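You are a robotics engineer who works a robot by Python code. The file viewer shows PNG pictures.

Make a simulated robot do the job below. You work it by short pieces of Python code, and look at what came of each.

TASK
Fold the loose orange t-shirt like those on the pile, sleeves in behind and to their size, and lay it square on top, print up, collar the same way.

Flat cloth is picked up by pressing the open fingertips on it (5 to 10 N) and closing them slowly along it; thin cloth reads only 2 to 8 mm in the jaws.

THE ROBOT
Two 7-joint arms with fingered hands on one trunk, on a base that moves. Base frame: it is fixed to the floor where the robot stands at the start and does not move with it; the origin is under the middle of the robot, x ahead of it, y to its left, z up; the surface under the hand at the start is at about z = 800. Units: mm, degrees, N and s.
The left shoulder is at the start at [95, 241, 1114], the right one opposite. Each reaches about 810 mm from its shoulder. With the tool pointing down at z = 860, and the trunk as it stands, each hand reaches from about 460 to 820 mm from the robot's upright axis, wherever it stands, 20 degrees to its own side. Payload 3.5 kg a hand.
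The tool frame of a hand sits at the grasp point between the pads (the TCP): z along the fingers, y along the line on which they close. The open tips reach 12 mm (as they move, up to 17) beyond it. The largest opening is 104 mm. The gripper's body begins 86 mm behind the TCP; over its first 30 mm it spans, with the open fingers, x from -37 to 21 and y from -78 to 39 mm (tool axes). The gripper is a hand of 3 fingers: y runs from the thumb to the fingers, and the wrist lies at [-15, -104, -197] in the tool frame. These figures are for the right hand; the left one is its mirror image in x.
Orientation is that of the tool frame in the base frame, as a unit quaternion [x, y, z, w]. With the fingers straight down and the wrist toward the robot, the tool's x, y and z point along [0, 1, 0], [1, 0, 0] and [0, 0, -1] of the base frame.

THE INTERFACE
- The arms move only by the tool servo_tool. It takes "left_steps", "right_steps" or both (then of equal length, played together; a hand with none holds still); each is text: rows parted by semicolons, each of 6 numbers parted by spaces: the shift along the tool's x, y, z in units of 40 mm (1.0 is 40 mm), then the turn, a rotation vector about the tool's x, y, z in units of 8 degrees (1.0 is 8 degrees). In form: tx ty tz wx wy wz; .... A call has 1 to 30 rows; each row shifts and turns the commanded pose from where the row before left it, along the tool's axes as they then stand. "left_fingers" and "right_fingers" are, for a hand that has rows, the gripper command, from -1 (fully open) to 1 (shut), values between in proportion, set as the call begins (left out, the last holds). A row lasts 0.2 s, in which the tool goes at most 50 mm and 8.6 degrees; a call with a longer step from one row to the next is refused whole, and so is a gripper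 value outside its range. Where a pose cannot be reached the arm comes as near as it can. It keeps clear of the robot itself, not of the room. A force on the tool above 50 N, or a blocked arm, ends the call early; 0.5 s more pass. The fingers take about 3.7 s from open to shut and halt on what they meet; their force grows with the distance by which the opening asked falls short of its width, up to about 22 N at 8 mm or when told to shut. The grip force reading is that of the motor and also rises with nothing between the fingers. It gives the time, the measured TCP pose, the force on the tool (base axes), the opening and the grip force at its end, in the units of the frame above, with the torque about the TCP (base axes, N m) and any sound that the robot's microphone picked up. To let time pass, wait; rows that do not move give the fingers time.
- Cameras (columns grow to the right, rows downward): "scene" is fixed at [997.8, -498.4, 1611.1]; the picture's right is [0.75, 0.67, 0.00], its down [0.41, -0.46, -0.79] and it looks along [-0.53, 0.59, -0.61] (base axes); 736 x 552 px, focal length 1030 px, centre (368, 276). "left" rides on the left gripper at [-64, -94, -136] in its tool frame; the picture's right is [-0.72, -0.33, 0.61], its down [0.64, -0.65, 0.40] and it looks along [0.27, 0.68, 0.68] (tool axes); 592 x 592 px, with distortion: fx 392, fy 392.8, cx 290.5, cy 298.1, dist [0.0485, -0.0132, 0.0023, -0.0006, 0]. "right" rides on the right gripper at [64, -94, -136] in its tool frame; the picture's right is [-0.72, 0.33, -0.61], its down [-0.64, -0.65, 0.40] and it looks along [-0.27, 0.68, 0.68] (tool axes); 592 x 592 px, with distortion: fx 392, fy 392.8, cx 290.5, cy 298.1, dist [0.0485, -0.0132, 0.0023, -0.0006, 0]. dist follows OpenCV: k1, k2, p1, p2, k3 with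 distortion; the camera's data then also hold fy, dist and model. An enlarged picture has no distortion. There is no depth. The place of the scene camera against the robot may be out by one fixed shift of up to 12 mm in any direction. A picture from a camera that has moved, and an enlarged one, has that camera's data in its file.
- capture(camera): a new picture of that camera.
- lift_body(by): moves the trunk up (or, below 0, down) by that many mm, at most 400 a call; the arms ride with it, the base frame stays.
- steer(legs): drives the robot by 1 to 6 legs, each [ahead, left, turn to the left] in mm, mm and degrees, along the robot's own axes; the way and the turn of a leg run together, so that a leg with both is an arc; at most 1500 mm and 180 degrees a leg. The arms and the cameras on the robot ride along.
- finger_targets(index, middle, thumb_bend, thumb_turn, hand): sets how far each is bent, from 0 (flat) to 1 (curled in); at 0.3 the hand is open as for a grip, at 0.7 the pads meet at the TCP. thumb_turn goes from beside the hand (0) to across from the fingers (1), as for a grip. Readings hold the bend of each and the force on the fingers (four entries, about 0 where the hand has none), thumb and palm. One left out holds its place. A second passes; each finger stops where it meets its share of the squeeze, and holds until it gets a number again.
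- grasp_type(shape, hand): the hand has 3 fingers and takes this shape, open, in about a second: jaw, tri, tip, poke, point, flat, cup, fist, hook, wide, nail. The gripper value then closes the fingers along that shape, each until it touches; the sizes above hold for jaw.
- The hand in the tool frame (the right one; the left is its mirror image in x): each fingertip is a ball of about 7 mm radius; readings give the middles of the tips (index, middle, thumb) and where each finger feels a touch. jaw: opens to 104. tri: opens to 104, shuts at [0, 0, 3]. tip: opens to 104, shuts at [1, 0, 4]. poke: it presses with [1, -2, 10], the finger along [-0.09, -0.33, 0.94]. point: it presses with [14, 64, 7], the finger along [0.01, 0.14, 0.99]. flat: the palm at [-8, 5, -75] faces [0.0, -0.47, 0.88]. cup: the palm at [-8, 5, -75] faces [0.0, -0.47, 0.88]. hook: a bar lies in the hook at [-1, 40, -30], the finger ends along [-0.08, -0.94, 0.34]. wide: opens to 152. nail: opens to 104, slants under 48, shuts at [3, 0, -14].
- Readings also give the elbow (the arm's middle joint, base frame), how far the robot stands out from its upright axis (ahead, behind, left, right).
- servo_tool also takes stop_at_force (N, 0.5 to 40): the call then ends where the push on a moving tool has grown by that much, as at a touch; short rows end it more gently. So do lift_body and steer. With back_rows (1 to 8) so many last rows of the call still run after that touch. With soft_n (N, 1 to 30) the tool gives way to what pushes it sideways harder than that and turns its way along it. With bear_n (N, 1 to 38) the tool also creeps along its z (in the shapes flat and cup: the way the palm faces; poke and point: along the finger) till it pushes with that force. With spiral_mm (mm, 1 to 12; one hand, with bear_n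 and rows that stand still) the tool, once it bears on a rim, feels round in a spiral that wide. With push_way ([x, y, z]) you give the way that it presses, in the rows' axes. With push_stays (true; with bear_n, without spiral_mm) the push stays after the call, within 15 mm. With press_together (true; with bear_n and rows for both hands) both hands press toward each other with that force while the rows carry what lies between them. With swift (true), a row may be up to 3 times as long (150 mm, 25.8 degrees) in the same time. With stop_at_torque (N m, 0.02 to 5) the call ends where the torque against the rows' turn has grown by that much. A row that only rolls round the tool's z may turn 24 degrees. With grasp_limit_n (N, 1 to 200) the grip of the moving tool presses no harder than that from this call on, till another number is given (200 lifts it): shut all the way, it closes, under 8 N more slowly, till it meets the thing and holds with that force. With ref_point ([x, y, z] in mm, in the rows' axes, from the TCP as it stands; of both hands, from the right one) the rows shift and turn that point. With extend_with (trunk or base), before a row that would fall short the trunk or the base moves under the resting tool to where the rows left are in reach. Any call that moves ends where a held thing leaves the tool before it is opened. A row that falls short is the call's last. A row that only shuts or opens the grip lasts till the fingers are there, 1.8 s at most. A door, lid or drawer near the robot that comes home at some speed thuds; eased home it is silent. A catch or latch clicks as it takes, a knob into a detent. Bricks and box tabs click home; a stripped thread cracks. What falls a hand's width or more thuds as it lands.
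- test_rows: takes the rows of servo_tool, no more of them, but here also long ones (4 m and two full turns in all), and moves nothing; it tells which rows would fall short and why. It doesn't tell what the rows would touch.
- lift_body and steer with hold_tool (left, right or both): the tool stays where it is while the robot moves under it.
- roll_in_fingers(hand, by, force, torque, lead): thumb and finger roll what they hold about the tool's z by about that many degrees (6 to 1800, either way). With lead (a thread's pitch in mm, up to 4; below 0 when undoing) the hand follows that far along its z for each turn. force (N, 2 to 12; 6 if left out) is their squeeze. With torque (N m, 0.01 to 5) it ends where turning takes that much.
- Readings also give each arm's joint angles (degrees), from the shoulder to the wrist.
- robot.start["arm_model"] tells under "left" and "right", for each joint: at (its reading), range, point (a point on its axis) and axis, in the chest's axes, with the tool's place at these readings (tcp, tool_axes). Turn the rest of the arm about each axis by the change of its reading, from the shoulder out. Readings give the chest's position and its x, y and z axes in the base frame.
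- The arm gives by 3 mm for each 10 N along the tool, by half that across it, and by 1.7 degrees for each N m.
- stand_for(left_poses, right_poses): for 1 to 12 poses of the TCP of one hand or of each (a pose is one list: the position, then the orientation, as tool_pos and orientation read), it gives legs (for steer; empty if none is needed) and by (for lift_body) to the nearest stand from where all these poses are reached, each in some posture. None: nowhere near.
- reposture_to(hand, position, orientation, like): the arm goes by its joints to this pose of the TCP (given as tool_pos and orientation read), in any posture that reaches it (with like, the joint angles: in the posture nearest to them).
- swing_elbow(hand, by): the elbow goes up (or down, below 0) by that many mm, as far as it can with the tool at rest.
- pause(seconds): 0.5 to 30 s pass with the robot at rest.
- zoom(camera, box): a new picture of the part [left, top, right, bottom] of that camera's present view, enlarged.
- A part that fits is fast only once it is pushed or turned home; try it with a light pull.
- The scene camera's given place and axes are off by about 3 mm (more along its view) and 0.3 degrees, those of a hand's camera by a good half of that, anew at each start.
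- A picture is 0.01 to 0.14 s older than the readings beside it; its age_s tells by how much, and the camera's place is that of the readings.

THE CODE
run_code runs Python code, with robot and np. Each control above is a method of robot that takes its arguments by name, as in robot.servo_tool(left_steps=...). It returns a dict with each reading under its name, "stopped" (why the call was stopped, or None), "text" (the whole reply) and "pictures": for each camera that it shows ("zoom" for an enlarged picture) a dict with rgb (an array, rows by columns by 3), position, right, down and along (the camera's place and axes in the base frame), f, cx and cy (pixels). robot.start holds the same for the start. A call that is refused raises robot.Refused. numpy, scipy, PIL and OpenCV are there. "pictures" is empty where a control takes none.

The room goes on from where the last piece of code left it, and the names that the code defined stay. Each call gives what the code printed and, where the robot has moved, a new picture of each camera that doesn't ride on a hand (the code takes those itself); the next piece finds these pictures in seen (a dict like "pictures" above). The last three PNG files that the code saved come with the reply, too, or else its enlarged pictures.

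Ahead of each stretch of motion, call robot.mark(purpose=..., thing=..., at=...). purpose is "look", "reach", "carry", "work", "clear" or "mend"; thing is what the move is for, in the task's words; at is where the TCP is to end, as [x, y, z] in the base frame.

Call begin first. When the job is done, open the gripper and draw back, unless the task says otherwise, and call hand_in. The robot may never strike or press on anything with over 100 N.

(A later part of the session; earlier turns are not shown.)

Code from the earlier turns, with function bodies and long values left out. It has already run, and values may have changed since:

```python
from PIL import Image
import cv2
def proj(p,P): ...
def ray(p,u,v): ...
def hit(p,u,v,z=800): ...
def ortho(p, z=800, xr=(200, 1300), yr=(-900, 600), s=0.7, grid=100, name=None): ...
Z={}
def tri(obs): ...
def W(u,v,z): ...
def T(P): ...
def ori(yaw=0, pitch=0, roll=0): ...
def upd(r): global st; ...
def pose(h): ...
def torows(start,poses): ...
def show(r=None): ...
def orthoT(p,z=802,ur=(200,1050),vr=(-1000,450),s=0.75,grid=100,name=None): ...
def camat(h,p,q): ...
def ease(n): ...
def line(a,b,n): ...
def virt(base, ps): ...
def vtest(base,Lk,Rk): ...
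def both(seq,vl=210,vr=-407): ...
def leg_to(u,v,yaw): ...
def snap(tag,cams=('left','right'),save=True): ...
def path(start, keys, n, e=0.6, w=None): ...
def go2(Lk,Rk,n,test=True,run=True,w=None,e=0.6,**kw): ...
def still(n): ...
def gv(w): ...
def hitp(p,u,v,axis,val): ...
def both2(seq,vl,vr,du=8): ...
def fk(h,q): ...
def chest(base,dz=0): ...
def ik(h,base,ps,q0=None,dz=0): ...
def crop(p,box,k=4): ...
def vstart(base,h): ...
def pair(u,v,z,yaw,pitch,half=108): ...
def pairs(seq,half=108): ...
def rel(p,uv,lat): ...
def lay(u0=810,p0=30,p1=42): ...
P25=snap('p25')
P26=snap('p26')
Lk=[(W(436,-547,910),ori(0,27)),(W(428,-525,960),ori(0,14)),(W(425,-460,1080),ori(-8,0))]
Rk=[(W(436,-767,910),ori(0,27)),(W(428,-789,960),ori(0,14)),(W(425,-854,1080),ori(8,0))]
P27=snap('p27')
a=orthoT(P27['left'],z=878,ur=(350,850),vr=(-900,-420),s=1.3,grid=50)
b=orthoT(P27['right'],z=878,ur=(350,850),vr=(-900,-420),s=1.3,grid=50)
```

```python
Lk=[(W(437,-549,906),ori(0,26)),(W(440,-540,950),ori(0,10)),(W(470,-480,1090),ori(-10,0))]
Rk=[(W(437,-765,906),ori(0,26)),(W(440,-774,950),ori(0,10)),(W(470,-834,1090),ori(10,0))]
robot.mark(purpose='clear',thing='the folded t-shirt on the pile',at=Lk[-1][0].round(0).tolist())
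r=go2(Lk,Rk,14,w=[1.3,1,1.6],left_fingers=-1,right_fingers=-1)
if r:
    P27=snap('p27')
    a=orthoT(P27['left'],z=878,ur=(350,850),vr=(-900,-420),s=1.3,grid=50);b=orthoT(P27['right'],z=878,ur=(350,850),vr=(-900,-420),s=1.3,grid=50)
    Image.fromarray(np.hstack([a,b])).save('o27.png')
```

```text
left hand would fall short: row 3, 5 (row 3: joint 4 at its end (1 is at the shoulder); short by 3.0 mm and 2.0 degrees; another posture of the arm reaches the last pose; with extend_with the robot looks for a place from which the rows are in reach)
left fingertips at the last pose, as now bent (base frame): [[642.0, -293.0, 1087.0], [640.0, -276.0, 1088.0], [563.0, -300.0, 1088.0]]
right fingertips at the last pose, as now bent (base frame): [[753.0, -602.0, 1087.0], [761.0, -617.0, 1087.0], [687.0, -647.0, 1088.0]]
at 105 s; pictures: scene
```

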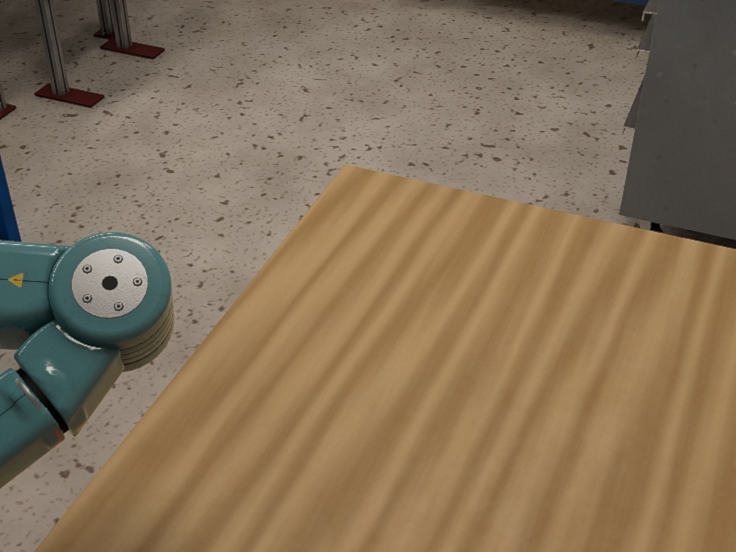

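```python
Lk=[(W(443,-550,905),ori(0,26)),(W(448,-545,950),ori(0,9)),(W(475,-480,1090),ori(-10,0))]
Rk=[(W(443,-765,905),ori(0,26)),(W(448,-770,950),ori(0,9)),(W(475,-834,1090),ori(10,0))]
robot.mark(purpose='clear',thing='the folded t-shirt on the pile',at=Lk[-1][0].round(0).tolist())
r=go2(Lk,Rk,14,w=[1.3,1,1.6],left_fingers=-1,right_fingers=-1)
if r:
    P27=snap('p27')
    a=orthoT(P27['left'],z=878,ur=(350,850),vr=(-900,-420),s=1.3,grid=50);b=orthoT(P27['right'],z=878,ur=(350,850),vr=(-900,-420),s=1.3,grid=50)
    Image.fromarray(np.hstack([a,b])).save('o27.png')
```

```text
t 108.8 stopped: None
left uvz [ 475.1 -478.7 1090.7] ypr [-9.9 -0.2 -0.5] F(uvz) [ 0.3 -0.5  0.2] w 95.2 g 0.0 q [124.6, 51.5, -81.6, 117.6, 84.1, -85.9, 57.4] elb [ 263. -203. 1201.]
right uvz [ 475.  -833.2 1090.5] ypr [10.3  0.  -0.3] F(uvz) [ 0.2 -0.1 -0.5] w 98.3 g 0.1 q [115.4, 47.8, -70.4, 117.8, 79.7, -93.4, 58.3] elb [  287. -1107.  1177.]
base [ -16.1 -660.9] 0.2 chest [  53. -663. 1120.] out [580.0, 240.0, 520.0, 520.0] [-214.0, 540.0]
at 109 s; pictures: scene, p27.png, o27.png
```

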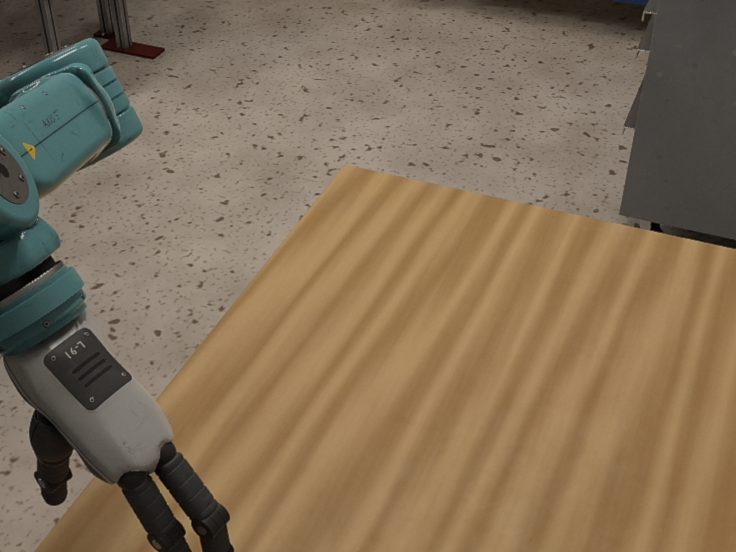

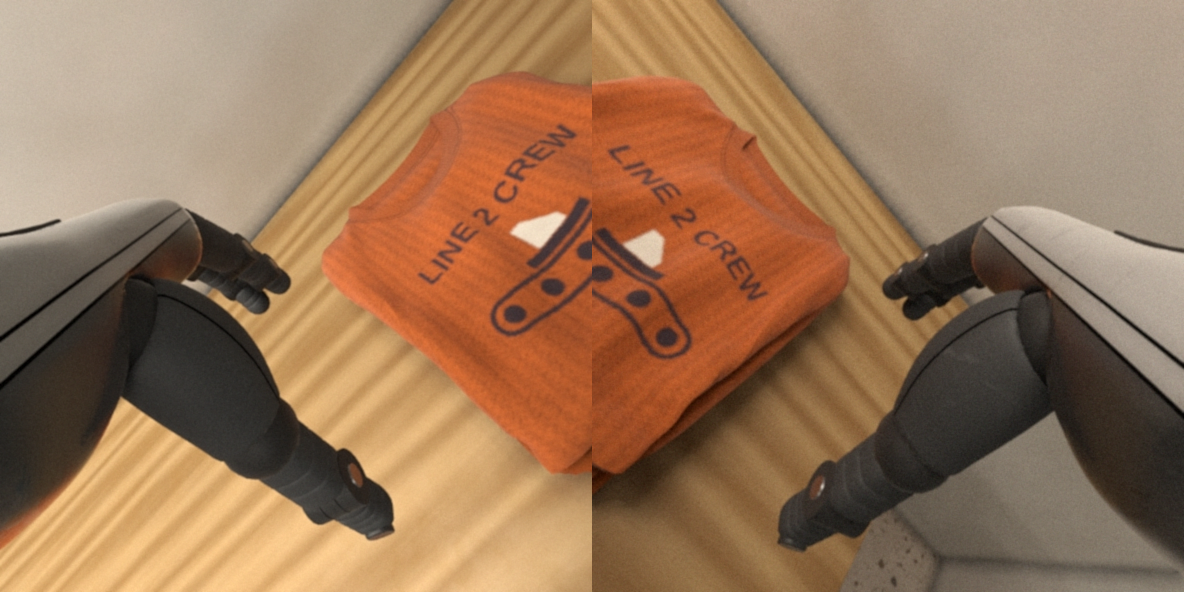

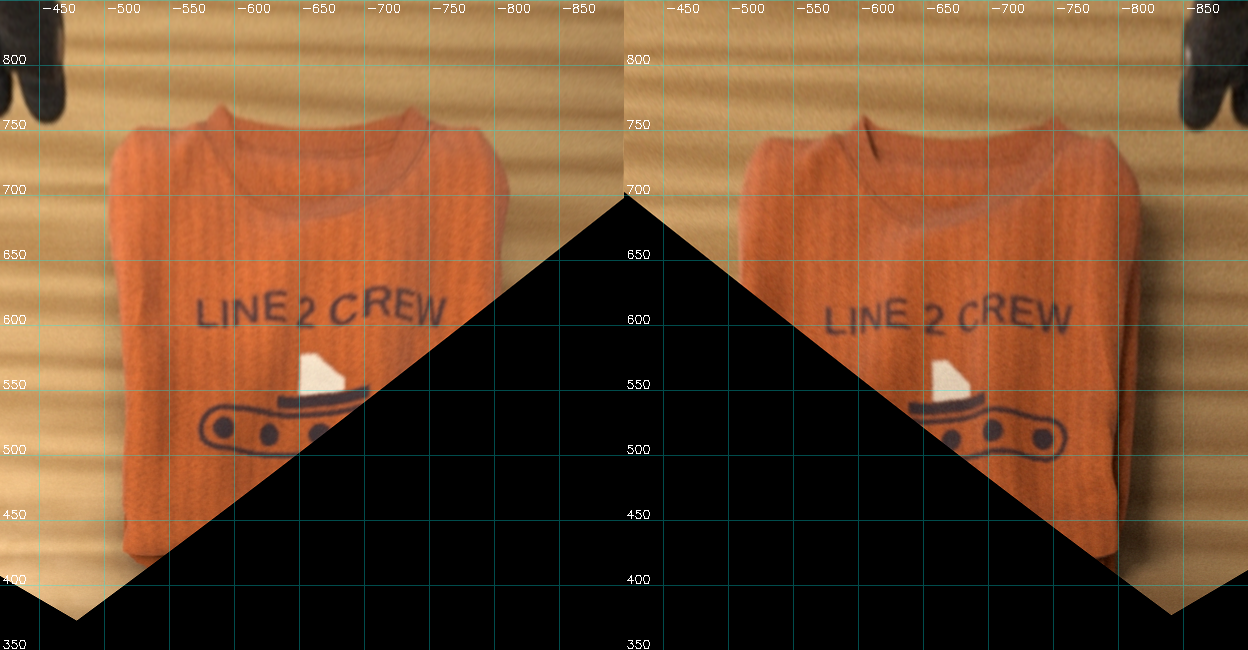

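```python
Z['lf']=robot.zoom(camera='left',box=[300,50,592,342])['pictures']['zoom']
Z['rf']=robot.zoom(camera='right',box=[0,60,292,352])['pictures']['zoom']
Z['rs']=robot.zoom(camera='right',box=[0,260,270,530])['pictures']['zoom']
# stereo heights by plane sweep on the two hand pictures
zs=np.arange(845,915,1.5);cost=[]
def nrm(a):
    g=a.astype(np.float32).mean(-1);g=cv2.GaussianBlur(g,(0,0),1)-cv2.GaussianBlur(g,(0,0),7);return g
for z in zs:
    a=nrm(orthoT(Z['lf'],z=z,ur=(480,790),vr=(-830,-490),s=1.5,grid=0));b=nrm(orthoT(Z['rf'],z=z,ur=(480,790),vr=(-830,-490),s=1.5,grid=0))
    B_=lambda x:cv2.GaussianBlur(x,(0,0),14)
    cost.append(B_(a*b)/np.sqrt(B_(a*a)*B_(b*b)+1e-3))
cost=np.array(cost);Hm=zs[cost.argmax(0)];C=cost.max(0)
print('v   ',list(range(-520,-820,-30)))
for u in range(760,490,-30):
    print(u,[f'{Hm[int((790-u)*1.5),int((-490-v)*1.5)]:.0f}' if C[int((790-u)*1.5),int((-490-v)*1.5)]>0.6 else '---' for v in range(-520,-820,-30)])
```

```text
v    [-520, -550, -580, -610, -640, -670, -700, -730, -760, -790]
760 ['---', '---', '---', '---', '---', '---', '---', '---', '---', '---']
730 ['---', '---', '---', '---', '---', '---', '---', '---', '---', '---']
700 ['---', '---', '---', '---', '---', '---', '---', '---', '---', '---']
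670 ['---', '---', '---', '---', '---', '---', '---', '---', '---', '---']
640 ['---', '---', '---', '---', '---', '---', '---', '---', '---', '---']
610 ['---', '---', '---', '---', '---', '---', '---', '---', '---', '---']
580 ['---', '---', '---', '---', '---', '---', '---', '---', '---', '---']
550 ['---', '---', '---', '---', '---', '---', '---', '---', '---', '---']
520 ['---', '---', '---', '---', '---', '---', '---', '---', '---', '---']
at 111 s; pictures: 221_zoom.png, 222_zoom.png, 223_zoom.png
```

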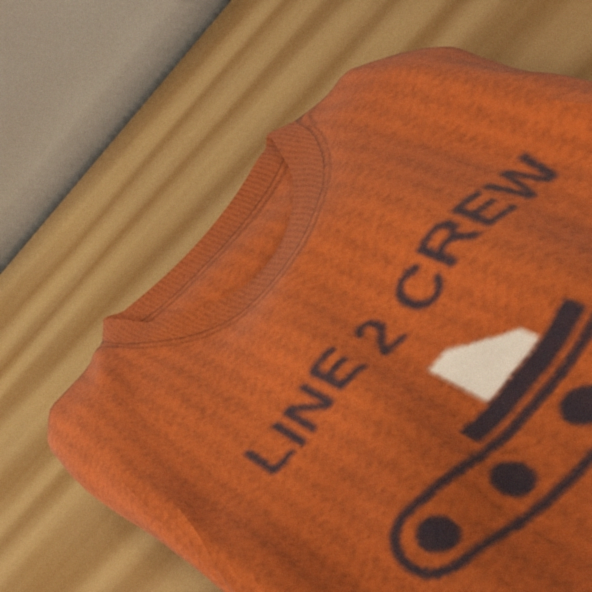

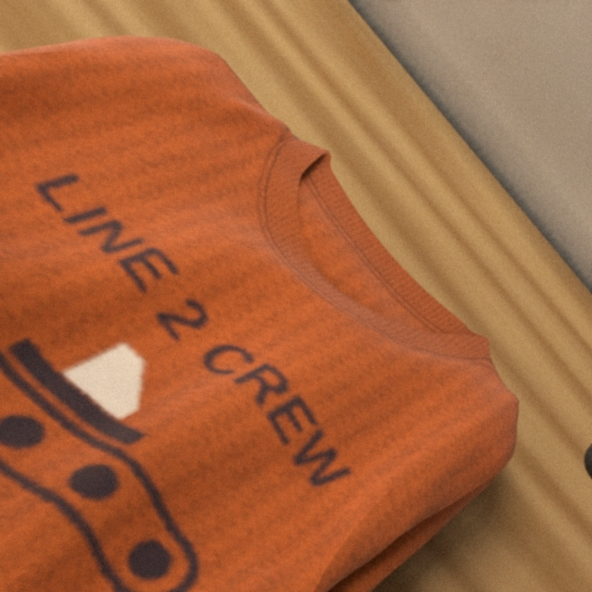

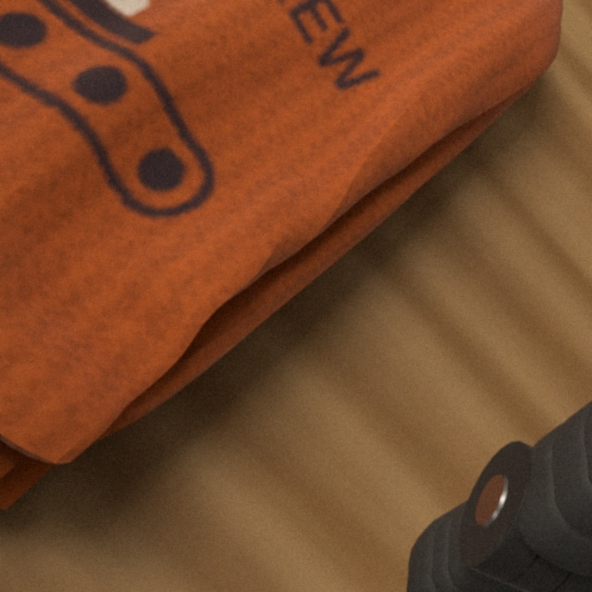

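```python
for n,l,r_ in [('collar tip L',(105,319),(328,152)),('collar tip R',(270,135),(488,339)),('seam L',(101,345),(289,131)),('seam R',(306,115),(490,360)),('shoulder L',(50,410),(218,55)),('shoulder R',(348,71),(517,402)),('L corner',(271,472),(39,187)),('E',(348,350),(176,268)),('2',(380,335),(183,320)),('R',(440,250),(270,385)),('W',(553,175),(316,484)),('white',(431,370),(124,345)),('dot3',(582,404),(22,432))]:
    X,res=tri([(Z['lf'],*l),(Z['rf'],*r_)]);print(n,T(X).round(0),np.round(res[0],1))
print('near corners',T(hit(P27['left'],552,472,868)).round(0),T(hit(P27['right'],28,473,868)).round(0))
print('left edge',[T(hit(P27['left'],*uv,868)).round(0) for uv in [(324,270),(360,305),(430,360),(500,425)]])
print('right edge',[T(hit(P27['right'],*uv,865)).round(0) for uv in [(255,282),(200,340),(130,402),(70,450)]])
# the pile's corners, now against before
print('pile near edge now',[T(hit(P26['left'],*uv,846)).round(0) for uv in [(335,512),(590,362)]],[T(hit(P26['right'],*uv,846)).round(0) for uv in [(0,387),(238,535)]])
```

```text
collar tip L [ 787. -593.  858.] 2.3
collar tip R [ 789. -749.  855.] 1.6
seam L [ 765. -576.  865.] 2.6
seam R [ 766. -762.  865.] 1.2
shoulder L [ 754. -524.  871.] 2.3
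shoulder R [ 760. -794.  866.] 2.8
L corner [ 601. -573.  873.] 2.3
E [ 612. -639.  887.] 1.6
2 [ 609. -657.  873.] 2.3
R [ 618. -706.  876.] 1.0
W [ 601. -758.  873.] 2.0
white [ 579. -654.  869.] 2.0
dot3 [ 518. -669.  869.] 2.1
near corners [ 428. -515.  868.] [ 429. -800.  868.]
left edge [array([ 738., -508.,  868.]), array([ 656., -508.,  868.]), array([ 550., -515.,  868.]), array([ 471., -515.,  868.])]
right edge [array([ 726., -814.,  865.]), array([ 607., -818.,  865.]), array([ 512., -814.,  865.]), array([ 456., -808.,  865.])]
pile near edge now [array([ 431., -517.,  846.]), array([ 424., -636.,  846.])] [array([ 417., -686.,  846.]), array([ 417., -793.,  846.])]
at 111 s; pictures: none, as the robot has not moved
```

Request:
hand_in()

```text
Handed in.
```

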